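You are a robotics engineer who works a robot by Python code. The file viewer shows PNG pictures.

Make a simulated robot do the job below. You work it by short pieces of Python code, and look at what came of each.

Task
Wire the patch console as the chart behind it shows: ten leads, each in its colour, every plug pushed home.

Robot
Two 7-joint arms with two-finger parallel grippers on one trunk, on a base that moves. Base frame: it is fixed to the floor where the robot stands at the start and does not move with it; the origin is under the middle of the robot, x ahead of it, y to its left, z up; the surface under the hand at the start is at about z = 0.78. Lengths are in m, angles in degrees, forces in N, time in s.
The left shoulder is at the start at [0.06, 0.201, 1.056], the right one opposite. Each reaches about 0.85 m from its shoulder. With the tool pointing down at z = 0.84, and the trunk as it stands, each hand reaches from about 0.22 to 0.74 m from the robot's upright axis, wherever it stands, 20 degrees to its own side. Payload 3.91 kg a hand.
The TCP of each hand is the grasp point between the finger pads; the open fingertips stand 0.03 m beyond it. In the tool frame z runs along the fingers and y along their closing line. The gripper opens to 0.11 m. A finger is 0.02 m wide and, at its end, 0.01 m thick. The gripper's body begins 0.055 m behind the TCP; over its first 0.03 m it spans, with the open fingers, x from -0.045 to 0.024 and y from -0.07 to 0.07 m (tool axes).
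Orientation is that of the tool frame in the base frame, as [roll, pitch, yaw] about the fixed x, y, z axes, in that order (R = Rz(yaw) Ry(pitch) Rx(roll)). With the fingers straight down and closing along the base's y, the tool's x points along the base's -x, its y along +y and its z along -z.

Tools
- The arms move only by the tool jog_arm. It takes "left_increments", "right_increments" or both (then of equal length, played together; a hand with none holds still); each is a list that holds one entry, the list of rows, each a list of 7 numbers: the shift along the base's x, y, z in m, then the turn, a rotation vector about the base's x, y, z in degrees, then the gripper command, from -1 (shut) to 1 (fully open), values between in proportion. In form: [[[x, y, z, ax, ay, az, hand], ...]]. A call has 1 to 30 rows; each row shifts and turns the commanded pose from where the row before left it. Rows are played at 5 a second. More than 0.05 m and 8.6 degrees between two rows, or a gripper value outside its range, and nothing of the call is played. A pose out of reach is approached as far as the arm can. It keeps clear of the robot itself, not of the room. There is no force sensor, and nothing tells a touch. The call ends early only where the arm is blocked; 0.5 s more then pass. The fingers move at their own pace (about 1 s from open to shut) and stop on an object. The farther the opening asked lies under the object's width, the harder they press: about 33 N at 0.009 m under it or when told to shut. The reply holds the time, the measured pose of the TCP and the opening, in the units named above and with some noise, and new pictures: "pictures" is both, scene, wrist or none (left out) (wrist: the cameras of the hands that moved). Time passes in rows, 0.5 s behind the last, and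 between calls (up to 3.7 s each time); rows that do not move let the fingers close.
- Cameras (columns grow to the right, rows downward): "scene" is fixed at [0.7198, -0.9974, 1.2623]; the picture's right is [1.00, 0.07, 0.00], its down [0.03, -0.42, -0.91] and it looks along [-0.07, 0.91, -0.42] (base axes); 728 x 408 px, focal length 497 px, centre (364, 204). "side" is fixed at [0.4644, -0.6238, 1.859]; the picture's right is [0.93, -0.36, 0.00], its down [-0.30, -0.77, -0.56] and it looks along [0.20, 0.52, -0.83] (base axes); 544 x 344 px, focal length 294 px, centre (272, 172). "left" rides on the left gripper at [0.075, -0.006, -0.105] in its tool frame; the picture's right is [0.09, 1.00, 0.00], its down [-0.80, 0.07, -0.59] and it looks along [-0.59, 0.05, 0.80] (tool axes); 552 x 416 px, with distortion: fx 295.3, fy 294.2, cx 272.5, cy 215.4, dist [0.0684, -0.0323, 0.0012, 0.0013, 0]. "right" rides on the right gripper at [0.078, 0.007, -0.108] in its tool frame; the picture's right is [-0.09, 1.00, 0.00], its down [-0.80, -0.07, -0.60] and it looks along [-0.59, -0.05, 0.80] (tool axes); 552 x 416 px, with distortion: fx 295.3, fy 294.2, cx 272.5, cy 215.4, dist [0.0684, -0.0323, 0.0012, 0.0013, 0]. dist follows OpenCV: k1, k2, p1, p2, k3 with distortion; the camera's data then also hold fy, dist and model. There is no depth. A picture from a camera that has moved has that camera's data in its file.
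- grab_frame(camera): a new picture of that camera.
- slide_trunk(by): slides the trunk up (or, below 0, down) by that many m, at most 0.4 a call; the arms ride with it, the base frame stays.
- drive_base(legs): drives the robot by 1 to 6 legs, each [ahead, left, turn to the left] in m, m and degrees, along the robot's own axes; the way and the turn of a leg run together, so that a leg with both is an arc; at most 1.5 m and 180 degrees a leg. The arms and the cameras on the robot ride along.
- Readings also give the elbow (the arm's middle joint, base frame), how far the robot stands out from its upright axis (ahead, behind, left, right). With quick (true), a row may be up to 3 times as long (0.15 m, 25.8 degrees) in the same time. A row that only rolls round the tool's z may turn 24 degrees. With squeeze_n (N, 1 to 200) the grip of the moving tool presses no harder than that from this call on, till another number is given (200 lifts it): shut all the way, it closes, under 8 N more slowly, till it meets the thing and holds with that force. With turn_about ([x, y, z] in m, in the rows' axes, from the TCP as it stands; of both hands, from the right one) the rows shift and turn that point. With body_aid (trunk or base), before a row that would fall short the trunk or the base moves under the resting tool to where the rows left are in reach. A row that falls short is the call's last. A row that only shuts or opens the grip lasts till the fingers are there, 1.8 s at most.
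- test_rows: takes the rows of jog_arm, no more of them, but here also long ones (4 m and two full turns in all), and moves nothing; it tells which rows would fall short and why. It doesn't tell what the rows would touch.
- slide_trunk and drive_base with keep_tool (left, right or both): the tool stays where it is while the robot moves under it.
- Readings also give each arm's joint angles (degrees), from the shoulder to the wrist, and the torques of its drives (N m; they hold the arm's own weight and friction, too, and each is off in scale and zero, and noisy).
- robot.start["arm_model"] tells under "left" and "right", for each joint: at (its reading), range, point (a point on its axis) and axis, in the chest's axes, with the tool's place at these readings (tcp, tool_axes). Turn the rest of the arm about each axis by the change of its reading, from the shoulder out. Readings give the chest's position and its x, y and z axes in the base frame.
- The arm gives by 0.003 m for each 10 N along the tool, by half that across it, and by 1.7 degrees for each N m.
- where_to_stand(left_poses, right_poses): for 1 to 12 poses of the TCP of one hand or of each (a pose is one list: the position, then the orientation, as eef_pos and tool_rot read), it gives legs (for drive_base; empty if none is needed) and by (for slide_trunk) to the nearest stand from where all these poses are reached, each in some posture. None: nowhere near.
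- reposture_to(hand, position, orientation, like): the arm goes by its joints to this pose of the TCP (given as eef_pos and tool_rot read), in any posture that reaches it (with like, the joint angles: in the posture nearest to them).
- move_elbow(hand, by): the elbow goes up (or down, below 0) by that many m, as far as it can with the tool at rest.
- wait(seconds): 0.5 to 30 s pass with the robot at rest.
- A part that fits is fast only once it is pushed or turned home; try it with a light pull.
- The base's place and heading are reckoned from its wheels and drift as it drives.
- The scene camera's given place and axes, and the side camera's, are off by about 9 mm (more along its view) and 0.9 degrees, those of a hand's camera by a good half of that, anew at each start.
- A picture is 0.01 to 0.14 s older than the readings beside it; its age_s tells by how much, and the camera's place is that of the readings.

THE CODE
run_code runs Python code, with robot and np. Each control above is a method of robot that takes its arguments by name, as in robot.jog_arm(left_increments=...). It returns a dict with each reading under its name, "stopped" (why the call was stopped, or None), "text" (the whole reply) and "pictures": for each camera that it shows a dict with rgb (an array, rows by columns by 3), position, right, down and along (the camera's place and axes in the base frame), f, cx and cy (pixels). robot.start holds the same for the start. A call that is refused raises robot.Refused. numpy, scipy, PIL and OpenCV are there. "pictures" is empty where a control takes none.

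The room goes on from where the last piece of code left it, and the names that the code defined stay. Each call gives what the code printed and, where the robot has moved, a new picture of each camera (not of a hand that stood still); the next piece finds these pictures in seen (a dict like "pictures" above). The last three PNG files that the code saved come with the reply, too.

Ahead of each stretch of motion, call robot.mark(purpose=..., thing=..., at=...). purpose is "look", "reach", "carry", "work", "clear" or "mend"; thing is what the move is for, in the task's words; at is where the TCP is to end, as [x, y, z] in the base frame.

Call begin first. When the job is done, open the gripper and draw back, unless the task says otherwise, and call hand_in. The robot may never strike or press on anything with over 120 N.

Request:
begin()

```text
The code runs in /workdir/runs/start0.
time: 0.0
left_eef_pos: [0.3006, 0.3296, 1.128]
left_tool_rot: [180.0, -0.1, -180.0]
left_finger_gap: 0.1099
left_joint angles: [4.8, -12.0, -0.9, 106.9, -20.3, 83.5, -3.6]
left_joint torques: [-1.69, -2.2, 2.2, -5.87, -0.08, 0.1, 0.01]
left_elbow: [-0.0095, 0.3109, 1.3687]
right_eef_pos: [0.4459, -0.0073, 1.0391]
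right_tool_rot: [-179.9, -0.1, 180.0]
right_finger_gap: 0.1102
right_joint angles: [-37.4, 34.9, -6.8, 87.5, -14.1, 69.0, 37.8]
right_joint torques: [-3.56, -11.69, 3.23, -5.15, 0.24, 0.04, 0.07]
right_elbow: [0.2135, -0.1861, 1.3575]
trunk travel left (down, up): [-0.5, 0.09]
robot x, y, heading: [-0.001, 0.0003, 0.1]
stands out: [0.498, 0.287, 0.4, 0.298]
chest position: [0.0003, 0.0002, 1.0554]
chest axes: [[1.0, 0.0, -0.0012], [0.0, 1.0, -0.0008], [0.0012, 0.0008, 1.0]]
at 0 s; pictures: scene, right, left, side
```

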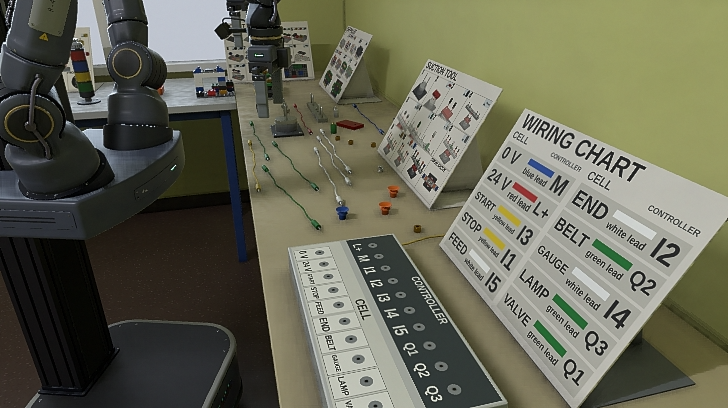

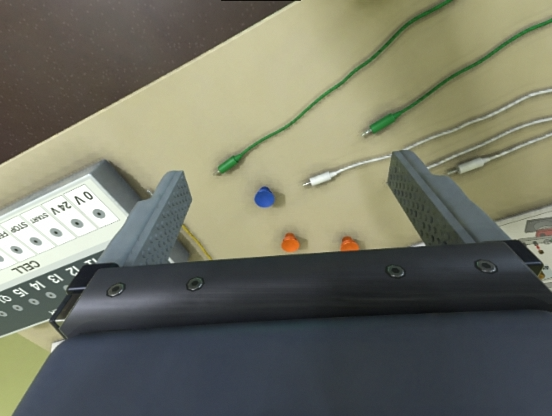

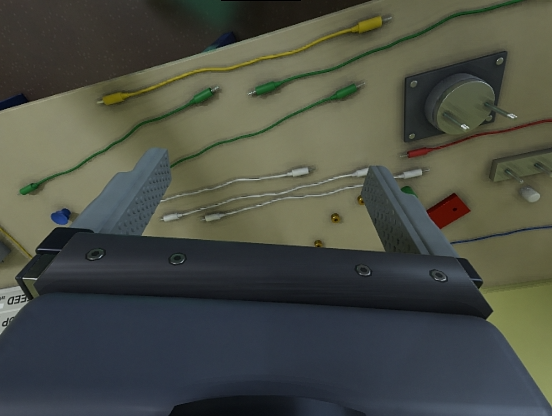

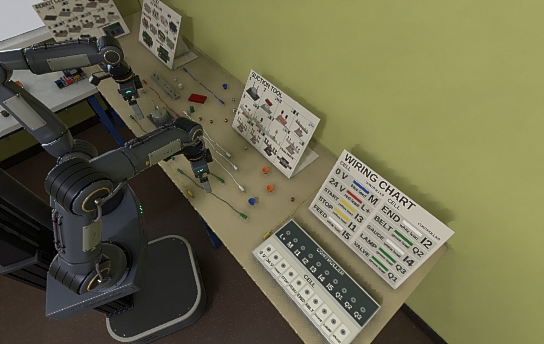

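```python
import cv2, json
from PIL import Image
S=robot.start
print(S.keys())
for k,v in S['pictures'].items():
    print(k,{a:(b if a!='rgb' else b.shape) for a,b in v.items()})
print(S['arm_model'])
def up(p,name,s=2,box=None):
    im=p['rgb'] if isinstance(p,dict) else p
    if box: im=im[box[1]:box[3],box[0]:box[2]]
    im=cv2.resize(im,None,fx=s,fy=s,interpolation=cv2.INTER_CUBIC)
    Image.fromarray(im).save(name)
up(S['pictures']['scene'],'scene.png',2.5)
up(S['pictures']['side'],'side.png',3)
up(S['pictures']['left'],'left.png',3)
```

```text
dict_keys(['stopped', 'text', 'time', 'left_eef_pos', 'left_tool_rot', 'left_finger_gap', 'left_joint angles', 'left_joint torques', 'left_elbow', 'right_eef_pos', 'right_tool_rot', 'right_finger_gap', 'right_joint angles', 'right_joint torques', 'right_elbow', 'trunk travel left (down, up)', 'robot x, y, heading', 'stands out', 'chest position', 'chest axes', 'pictures', 'arm_model'])
scene {'position': array([ 0.7198, -0.9974,  1.2623]), 'right': array([0.9972, 0.0743, 0.    ]), 'down': array([ 0.0311, -0.417 , -0.9084]), 'along': array([-0.0675,  0.9059, -0.4181]), 'f': 497.3, 'cx': 364.0, 'cy': 204.0, 'age_s': 0.042, 'rgb': (408, 728, 3)}
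right {'position': array([ 3.6620e-01, -6.0000e-04,  1.1474e+00]), 'right': array([ 0.0872,  0.9962, -0.0023]), 'down': array([ 0.8025, -0.0689,  0.5927]), 'along': array([ 0.5903, -0.0535, -0.8054]), 'f': 295.3, 'cx': 272.5, 'cy': 215.4, 'fy': 294.2, 'dist': array([ 0.0684, -0.0323,  0.0012,  0.0013,  0.    ]), 'model': 'radial', 'age_s': 0.033, 'rgb': (416, 552, 3)}
left {'position': array([0.2256, 0.3236, 1.2316]), 'right': array([-8.740e-02,  9.962e-01, -1.000e-04]), 'down': array([0.8015, 0.0704, 0.5938]), 'along': array([ 0.5915,  0.0518, -0.8047]), 'f': 295.3, 'cx': 272.5, 'cy': 215.4, 'fy': 294.2, 'dist': array([ 0.0684, -0.0323,  0.0012,  0.0013,  0.    ]), 'model': 'radial', 'age_s': 0.035, 'rgb': (416, 552, 3)}
side {'position': array([ 0.4644, -0.6238,  1.859 ]), 'right': array([ 0.9327, -0.3608,  0.    ]), 'down': array([-0.2985, -0.7717, -0.5617]), 'along': array([ 0.2026,  0.5238, -0.8274]), 'f': 294.4, 'cx': 272.0, 'cy': 172.0, 'age_s': 0.031, 'rgb': (344, 544, 3)}
{'left': {'at': [4.78, -12.05, -0.86, 106.91, -20.26, 83.5, -3.6], 'range': [[-129.0, 129.0], [-84.0, 118.0], [-147.0, 147.0], [2.0, 152.0], [-164.0, 164.0], [-115.0, 115.0], [-172.0, 172.0]], 'point': [[0.0589, 0.1455, -0.1508], [0.0587, 0.2006, 0.0004], [0.0375, 0.2329, 0.0942], [-0.012, 0.3082, 0.313], [0.087, 0.3144, 0.3018], [0.2974, 0.3277, 0.2781], [0.2975, 0.3277, 0.2081]], 'axis': [[-0.0012, 0.3422, 0.9396], [-0.0829, 0.9364, -0.3411], [0.2091, -0.3183, -0.9246], [-0.0975, 0.934, -0.3436], [-0.9918, -0.0624, 0.1117], [-0.0627, 0.998, 0.0006], [-0.0015, -0.0007, 1.0]], 'slides': [False, False, False, False, False, False, False], 'tcp': [0.2977, 0.3278, 0.0731], 'tool_axes': [[-1.0, 0.0, -0.0015], [0.0, 1.0, 0.0007], [0.0015, 0.0007, -1.0]]}, 'right': {'at': [-37.36, 34.94, -6.82, 87.52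, -14.09, 69.0, 37.78], 'range': [[-129.0, 129.0], [-84.0, 118.0], [-147.0, 147.0], [2.0, 152.0], [-164.0, 164.0], [-115.0, 115.0], [-172.0, 172.0]], 'point': [[0.0589, -0.1469, -0.151], [0.0587, -0.2022, 0.0001], [0.1047, -0.1977, 0.0904], [0.2121, -0.1871, 0.3009], [0.2859, -0.13, 0.2653], [0.4426, -0.0086, 0.1895], [0.4427, -0.0086, 0.1195]], 'axis': [[0.0012, 0.3436, -0.9391], [-0.6072, 0.7464, 0.2723], [0.454, 0.0447, 0.8899], [-0.5255, 0.82, 0.2269], [0.7385, 0.572, -0.357], [-0.6125, 0.7905, -0.0004], [0.0015, 0.0006, -1.0]], 'slides': [False, False, False, False, False, False, False], 'tcp': [0.4429, -0.0085, -0.0155], 'tool_axes': [[-1.0, 0.0002, -0.0015], [0.0002, 1.0, 0.0006], [0.0015, 0.0006, -1.0]]}}
at 0 s; pictures: scene.png, side.png, left.png
```

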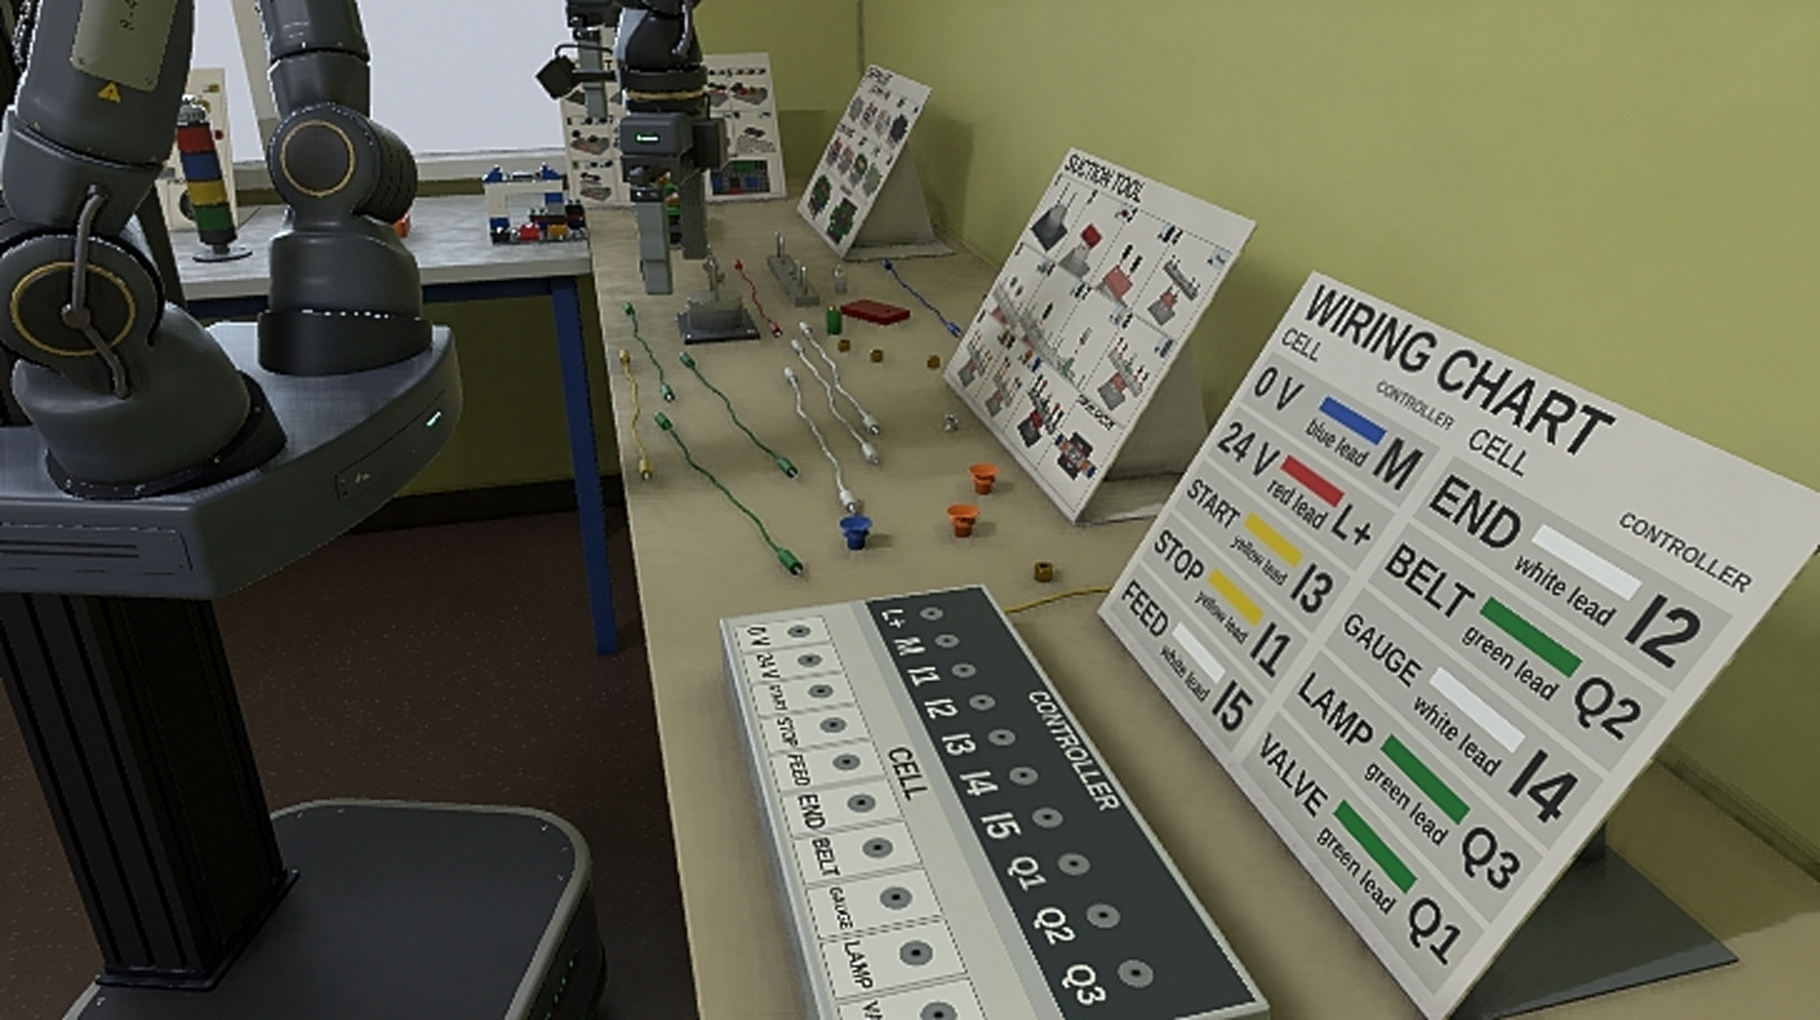

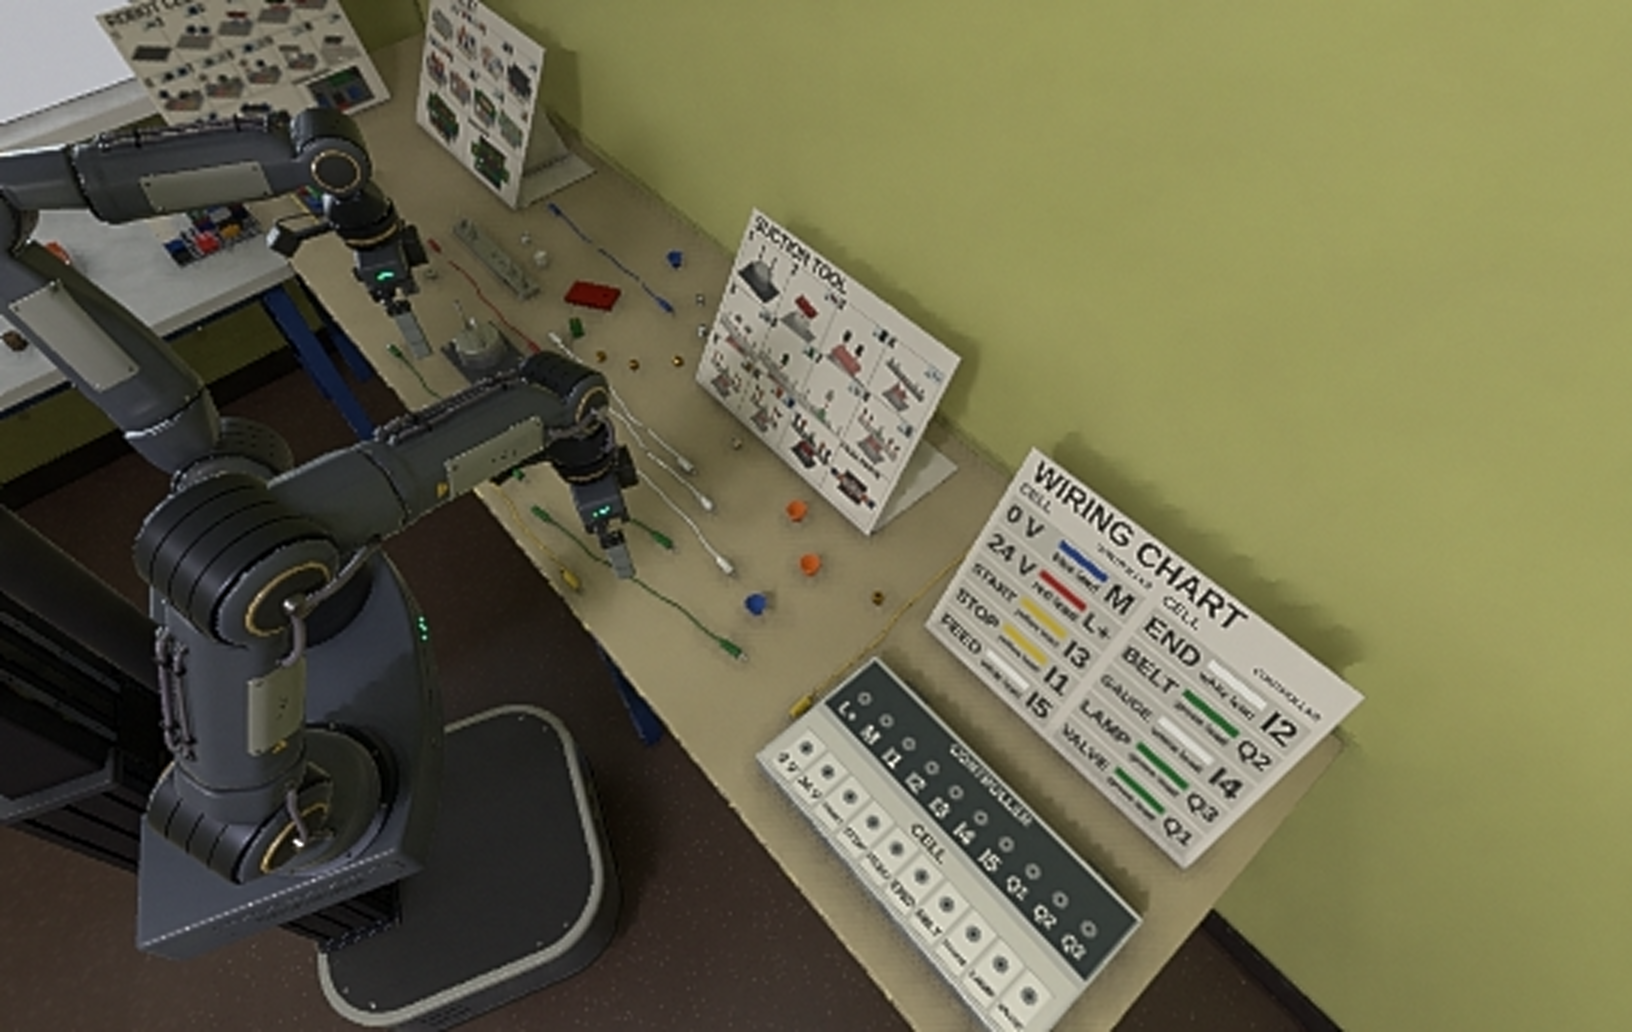

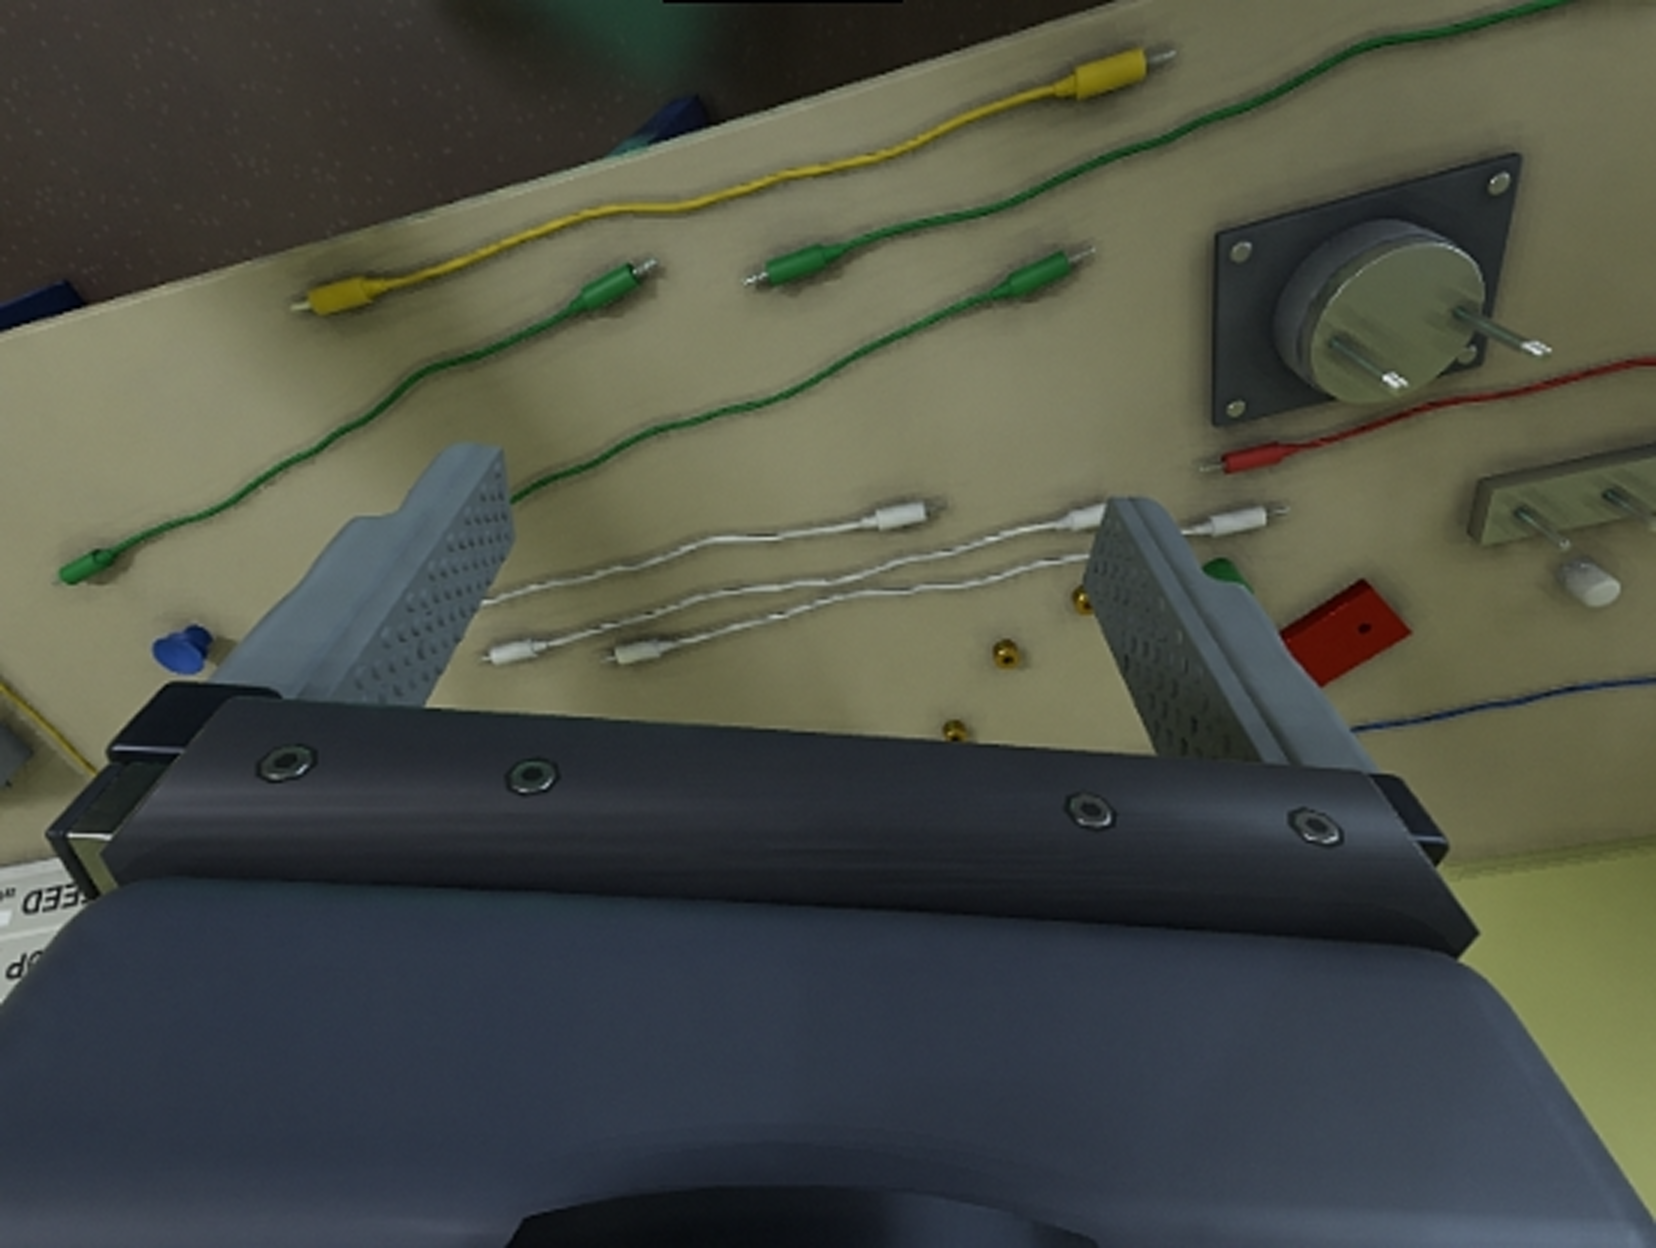

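```python
up(S['pictures']['right'],'right.png',3)
up(S['pictures']['scene'],'scene.png',5,(270,220,530,408))
up(S['pictures']['side'],'side.png',7,(230,160,420,344))
```

```text
at 0 s; pictures: right.png, scene.png, side.png
```

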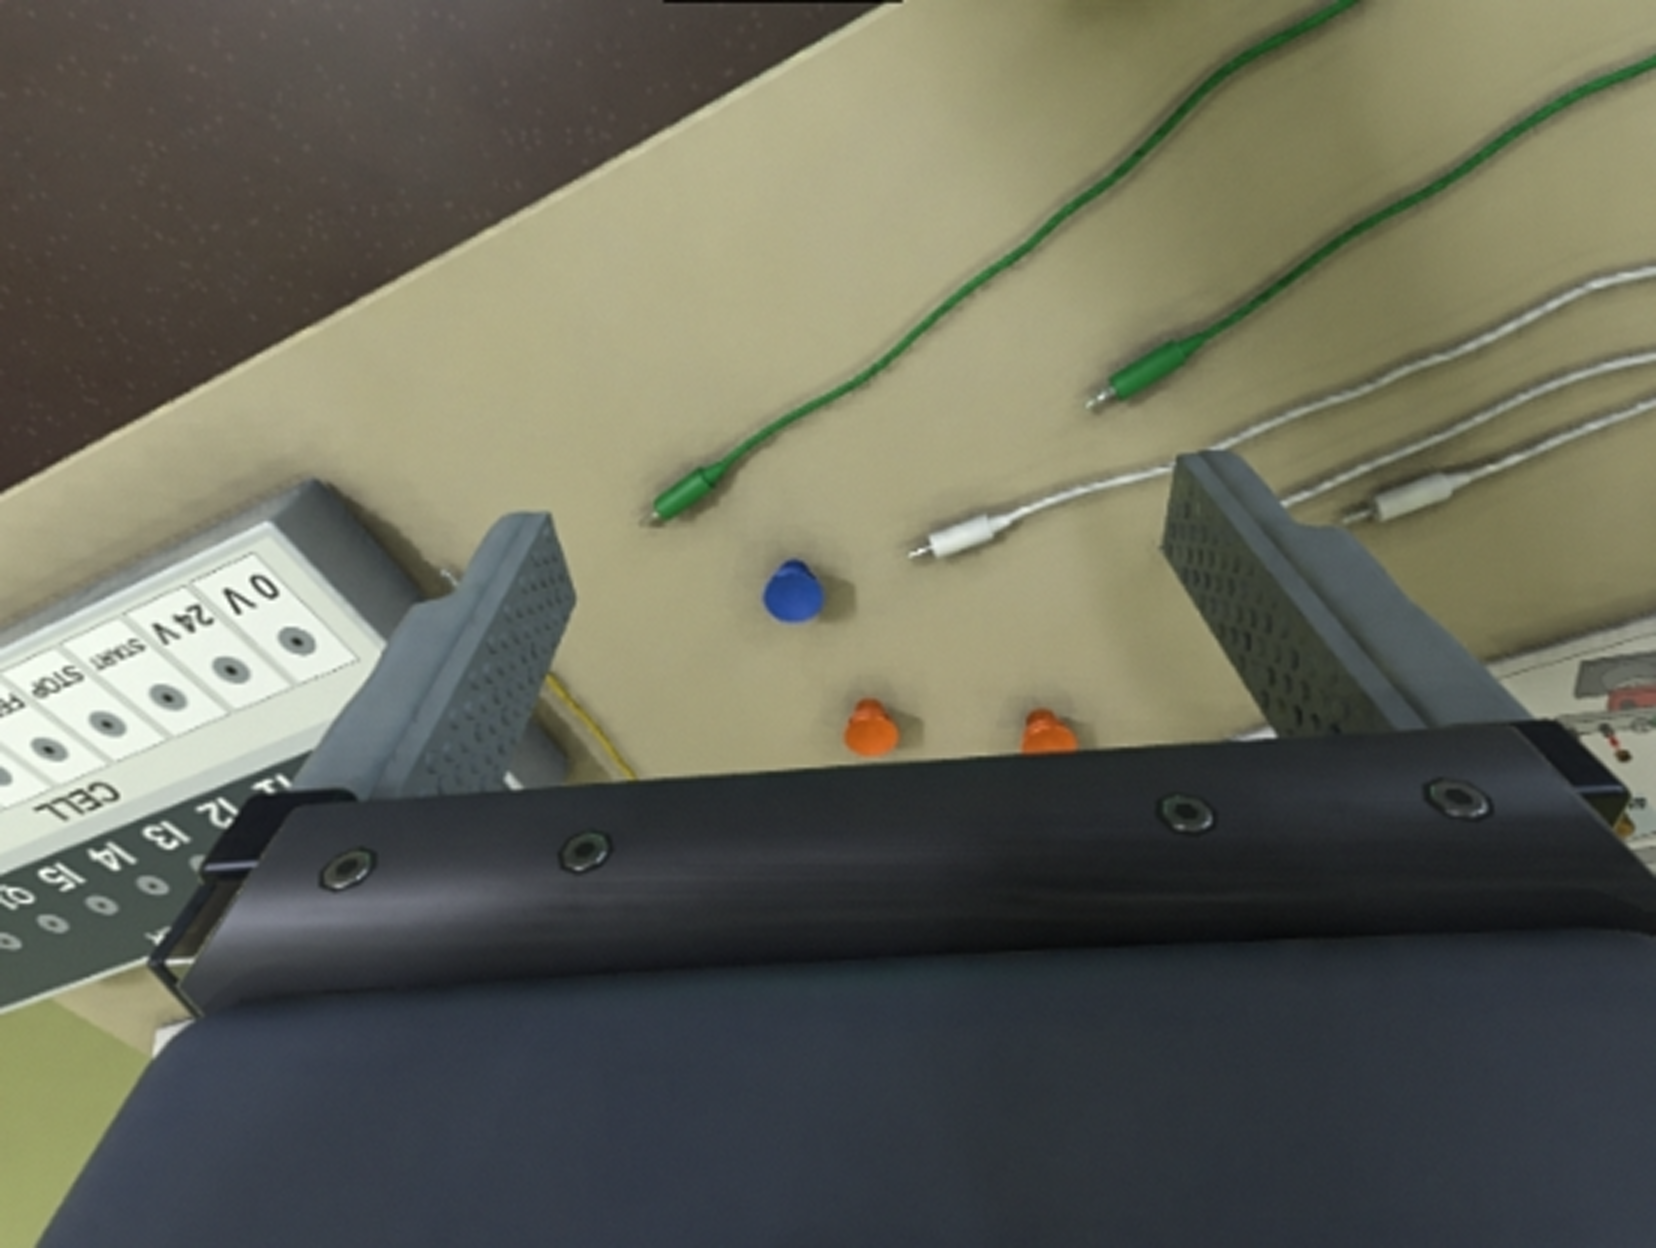

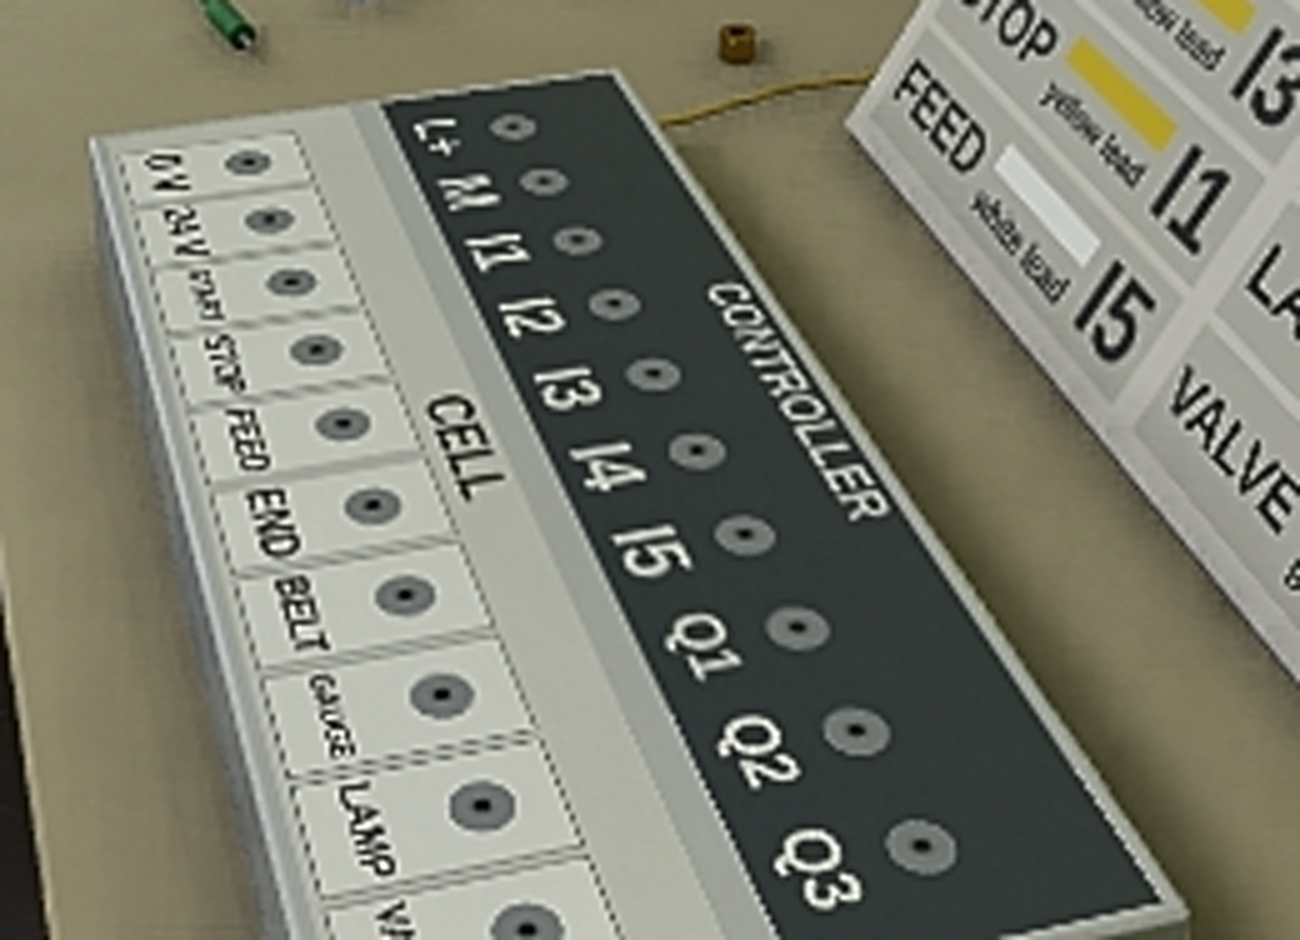

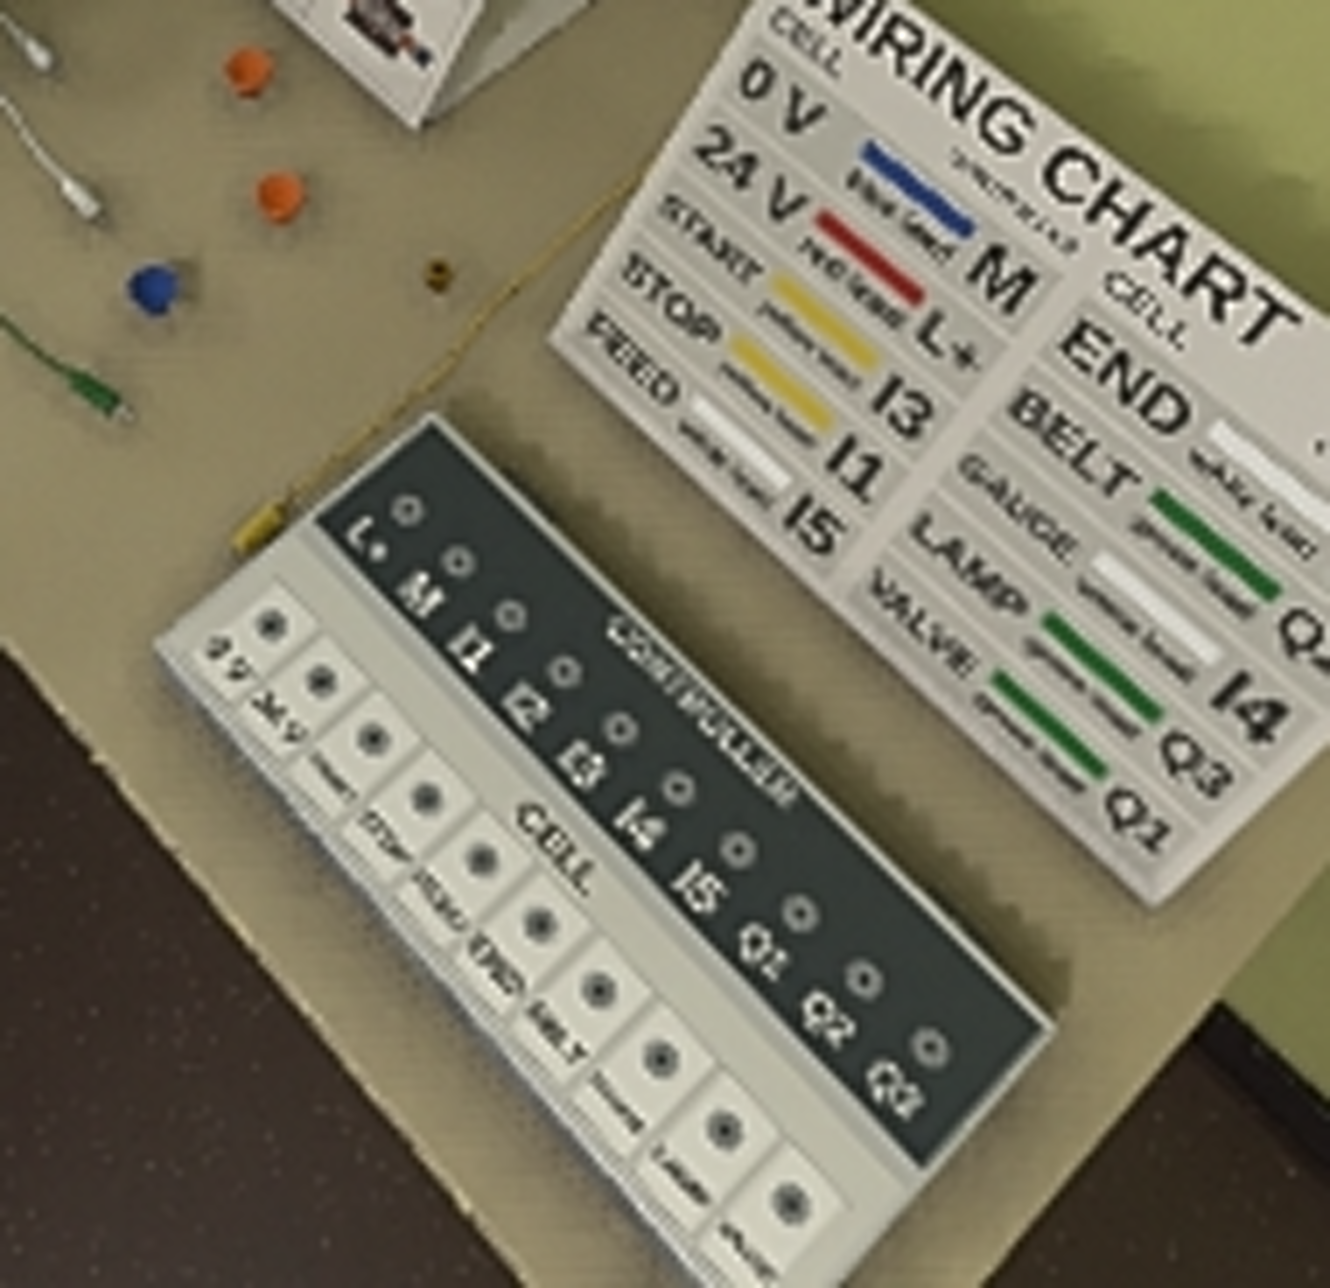

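```python
from scipy.spatial.transform import Rotation as Rot
from scipy.optimize import least_squares
np.set_printoptions(precision=4,suppress=True,linewidth=160)
def camR(p): return np.array([p['right'],p['down'],p['along']],float)
def proj(p,X):
    X=np.atleast_2d(np.array(X,float))
    c=(X-p['position'])@camR(p).T
    x=c[:,0]/c[:,2]; y=c[:,1]/c[:,2]
    if 'dist' in p:
        k1,k2,p1,p2,k3=p['dist']; r2=x*x+y*y
        g=1+k1*r2+k2*r2*r2+k3*r2**3
        x,y=x*g+2*p1*x*y+p2*(r2+2*x*x), y*g+p1*(r2+2*y*y)+2*p2*x*y
    return np.stack([p['f']*x+p['cx'],p.get('fy',p['f'])*y+p['cy']],1)
def ray(p,uv):
    uv=np.array(uv,float)
    K=np.array([[p['f'],0,p['cx']],[0,p.get('fy',p['f']),p['cy']],[0,0,1.]])
    n=cv2.undistortPoints(uv.reshape(-1,1,2),K,np.array(p.get('dist',np.zeros(5)),float)).reshape(-1,2)
    d=np.c_[n,np.ones(len(n))]@camR(p)
    d/=np.linalg.norm(d,axis=1)[:,None]
    return d if uv.ndim>1 else d[0]
def onz(p,uv,z):
    d=ray(p,uv); o=np.array(p['position'])
    return o+d*((z-o[2])/d[...,2])[...,None]
def tri(obs):
    A=np.zeros((3,3));b=np.zeros(3)
    for p,uv in obs:
        d=ray(p,uv);M=np.eye(3)-np.outer(d,d);A+=M;b+=M@p['position']
    X=np.linalg.solve(A,b)
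    return X,[np.round(proj(p,X)[0]-uv,1) for p,uv in obs]
def grab(cam,n=1):
    ps=[robot.grab_frame(camera=cam)['pictures'][cam] for i in range(n)]
    p=dict(ps[-1]); p['rgb']=np.clip(np.mean([q['rgb'].astype(float) for q in ps],0)+.5,0,255).astype(np.uint8)
    for k in ['position','right','down','along']: p[k]=np.mean([q[k] for q in ps],0)
    p['all']=[{k:q[k] for k in ['position','right','down','along']} for q in ps]
    return p
P0={c:grab(c,5) for c in ['scene','side','left','right']}
for c in P0: print(c,np.std([q['position'] for q in P0[c]['all']],0),np.std([q['along'] for q in P0[c]['all']],0))
r=robot.grab_frame(camera='right'); print(r.keys()); print(r['text'])
def U(uv,s,o=(0,0)): return (np.array(uv,float)+.5)/s-.5+np.array(o)
sc=[(248,162),(269,219),(291,282),(315,350),(342,424),(373,505),(405,595),(441,694),(482,805),(527,929),(512,127),(544,181),(577,240),(614,304),(653,373),(696,450),(745,534),(798,627),(856,731),(921,847)]
sd=[(271,624),(321,680),(373,738),(426,799),(482,860),(540,924),(599,990),(660,1059),(725,1129),(790,1202),(406,510),(457,561),(510,615),(564,671),(619,728),(678,788),(737,849),(800,913),(863,979),(930,1047)]
sc=U(sc,5,(270,220)); sd=U(sd,7,(230,160))
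for i in range(20):
    print(i,*tri([(P0['scene'],sc[i]),(P0['side'],sd[i])]))
rr=U([(296,640),(230,669),(167,696),(106,723),(49,748)],3)
for i in range(5):
    print(i,*tri([(P0['scene'],sc[i]),(P0['side'],sd[i]),(P0['right'],rr[i])]))
up(P0['scene'],'scene.png',7,(230,90,430,260))
up(P0['side'],'side.png',8,(110,50,330,260))
```

```text
scene [0. 0. 0.] [0. 0. 0.]
side [0. 0. 0.] [0. 0. 0.]
left [0. 0. 0.] [0. 0. 0.]
right [0. 0. 0.] [0. 0. 0.]
dict_keys(['stopped', 'text', 'taken', 'pictures'])
taken
0 [ 0.5868 -0.2792  0.8379] [array([-2.3,  0.7]), array([ 0.9, -0.7])]
1 [ 0.5996 -0.3154  0.8384] [array([-2.2,  0.6]), array([ 0.8, -0.7])]
2 [ 0.6124 -0.3519  0.8387] [array([-2. ,  0.6]), array([ 0.7, -0.6])]
3 [ 0.625  -0.3886  0.8394] [array([-2. ,  0.6]), array([ 0.7, -0.6])]
4 [ 0.638  -0.4248  0.8401] [array([-1.7,  0.5]), array([ 0.6, -0.5])]
5 [ 0.6511 -0.4612  0.8411] [array([-1.6,  0.5]), array([ 0.5, -0.4])]
6 [ 0.6637 -0.4974  0.8418] [array([-1.4,  0.4]), array([ 0.4, -0.4])]
7 [ 0.6763 -0.5338  0.843 ] [array([-1.3,  0.4]), array([ 0.4, -0.3])]
8 [ 0.6894 -0.57    0.8442] [array([-0.8,  0.2]), array([ 0.2, -0.2])]
9 [ 0.7018 -0.6057  0.8452] [array([-0.6,  0.2]), array([ 0.2, -0.1])]
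10 [ 0.6745 -0.2474  0.8373] [array([-1.9,  0.6]), array([ 0.7, -0.5])]
11 [ 0.6877 -0.2831  0.8375] [array([-1.7,  0.5]), array([ 0.7, -0.5])]
12 [ 0.7006 -0.3197  0.8382] [array([-1.4,  0.4]), array([ 0.5, -0.4])]
13 [ 0.7135 -0.3561  0.8388] [array([-1.3,  0.4]), array([ 0.5, -0.3])]
14 [ 0.726  -0.392   0.8394] [array([-1.1,  0.3]), array([ 0.4, -0.3])]
15 [ 0.7389 -0.429   0.8404] [array([-0.6,  0.2]), array([ 0.2, -0.1])]
16 [ 0.7517 -0.4649  0.8409] [array([-0.5,  0.1]), array([ 0.2, -0.1])]
17 [ 0.7645 -0.5017  0.8422] [array([-0.1, -0. ]), array([0., 0.])]
18 [ 0.7769 -0.5378  0.8428] [array([ 0.3, -0.1]), array([-0.1,  0.1])]
19 [ 0.7895 -0.5741  0.844 ] [array([ 0.9, -0.3]), array([-0.3,  0.2])]
0 [ 0.5858 -0.264   0.82  ] [array([-1.1,  5.2]), array([-0.8, -2.7]), array([-4.7,  2.8])]
1 [ 0.599  -0.3009  0.8202] [array([-0.8,  5.4]), array([-0.9, -2.7]), array([-5. ,  2.7])]
2 [ 0.6122 -0.3378  0.82  ] [array([-0.5,  5.7]), array([-1. , -2.7]), array([-5.2,  2.7])]
3 [ 0.6253 -0.3749  0.8202] [array([-0.2,  6. ]), array([-1.1, -2.8]), array([-5.6,  2.6])]
4 [ 0.6386 -0.4115  0.8202] [array([0.2, 6.3]), array([-1.3, -2.8]), array([-5.8,  2.7])]
at 0 s; pictures: scene.png, side.png
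```

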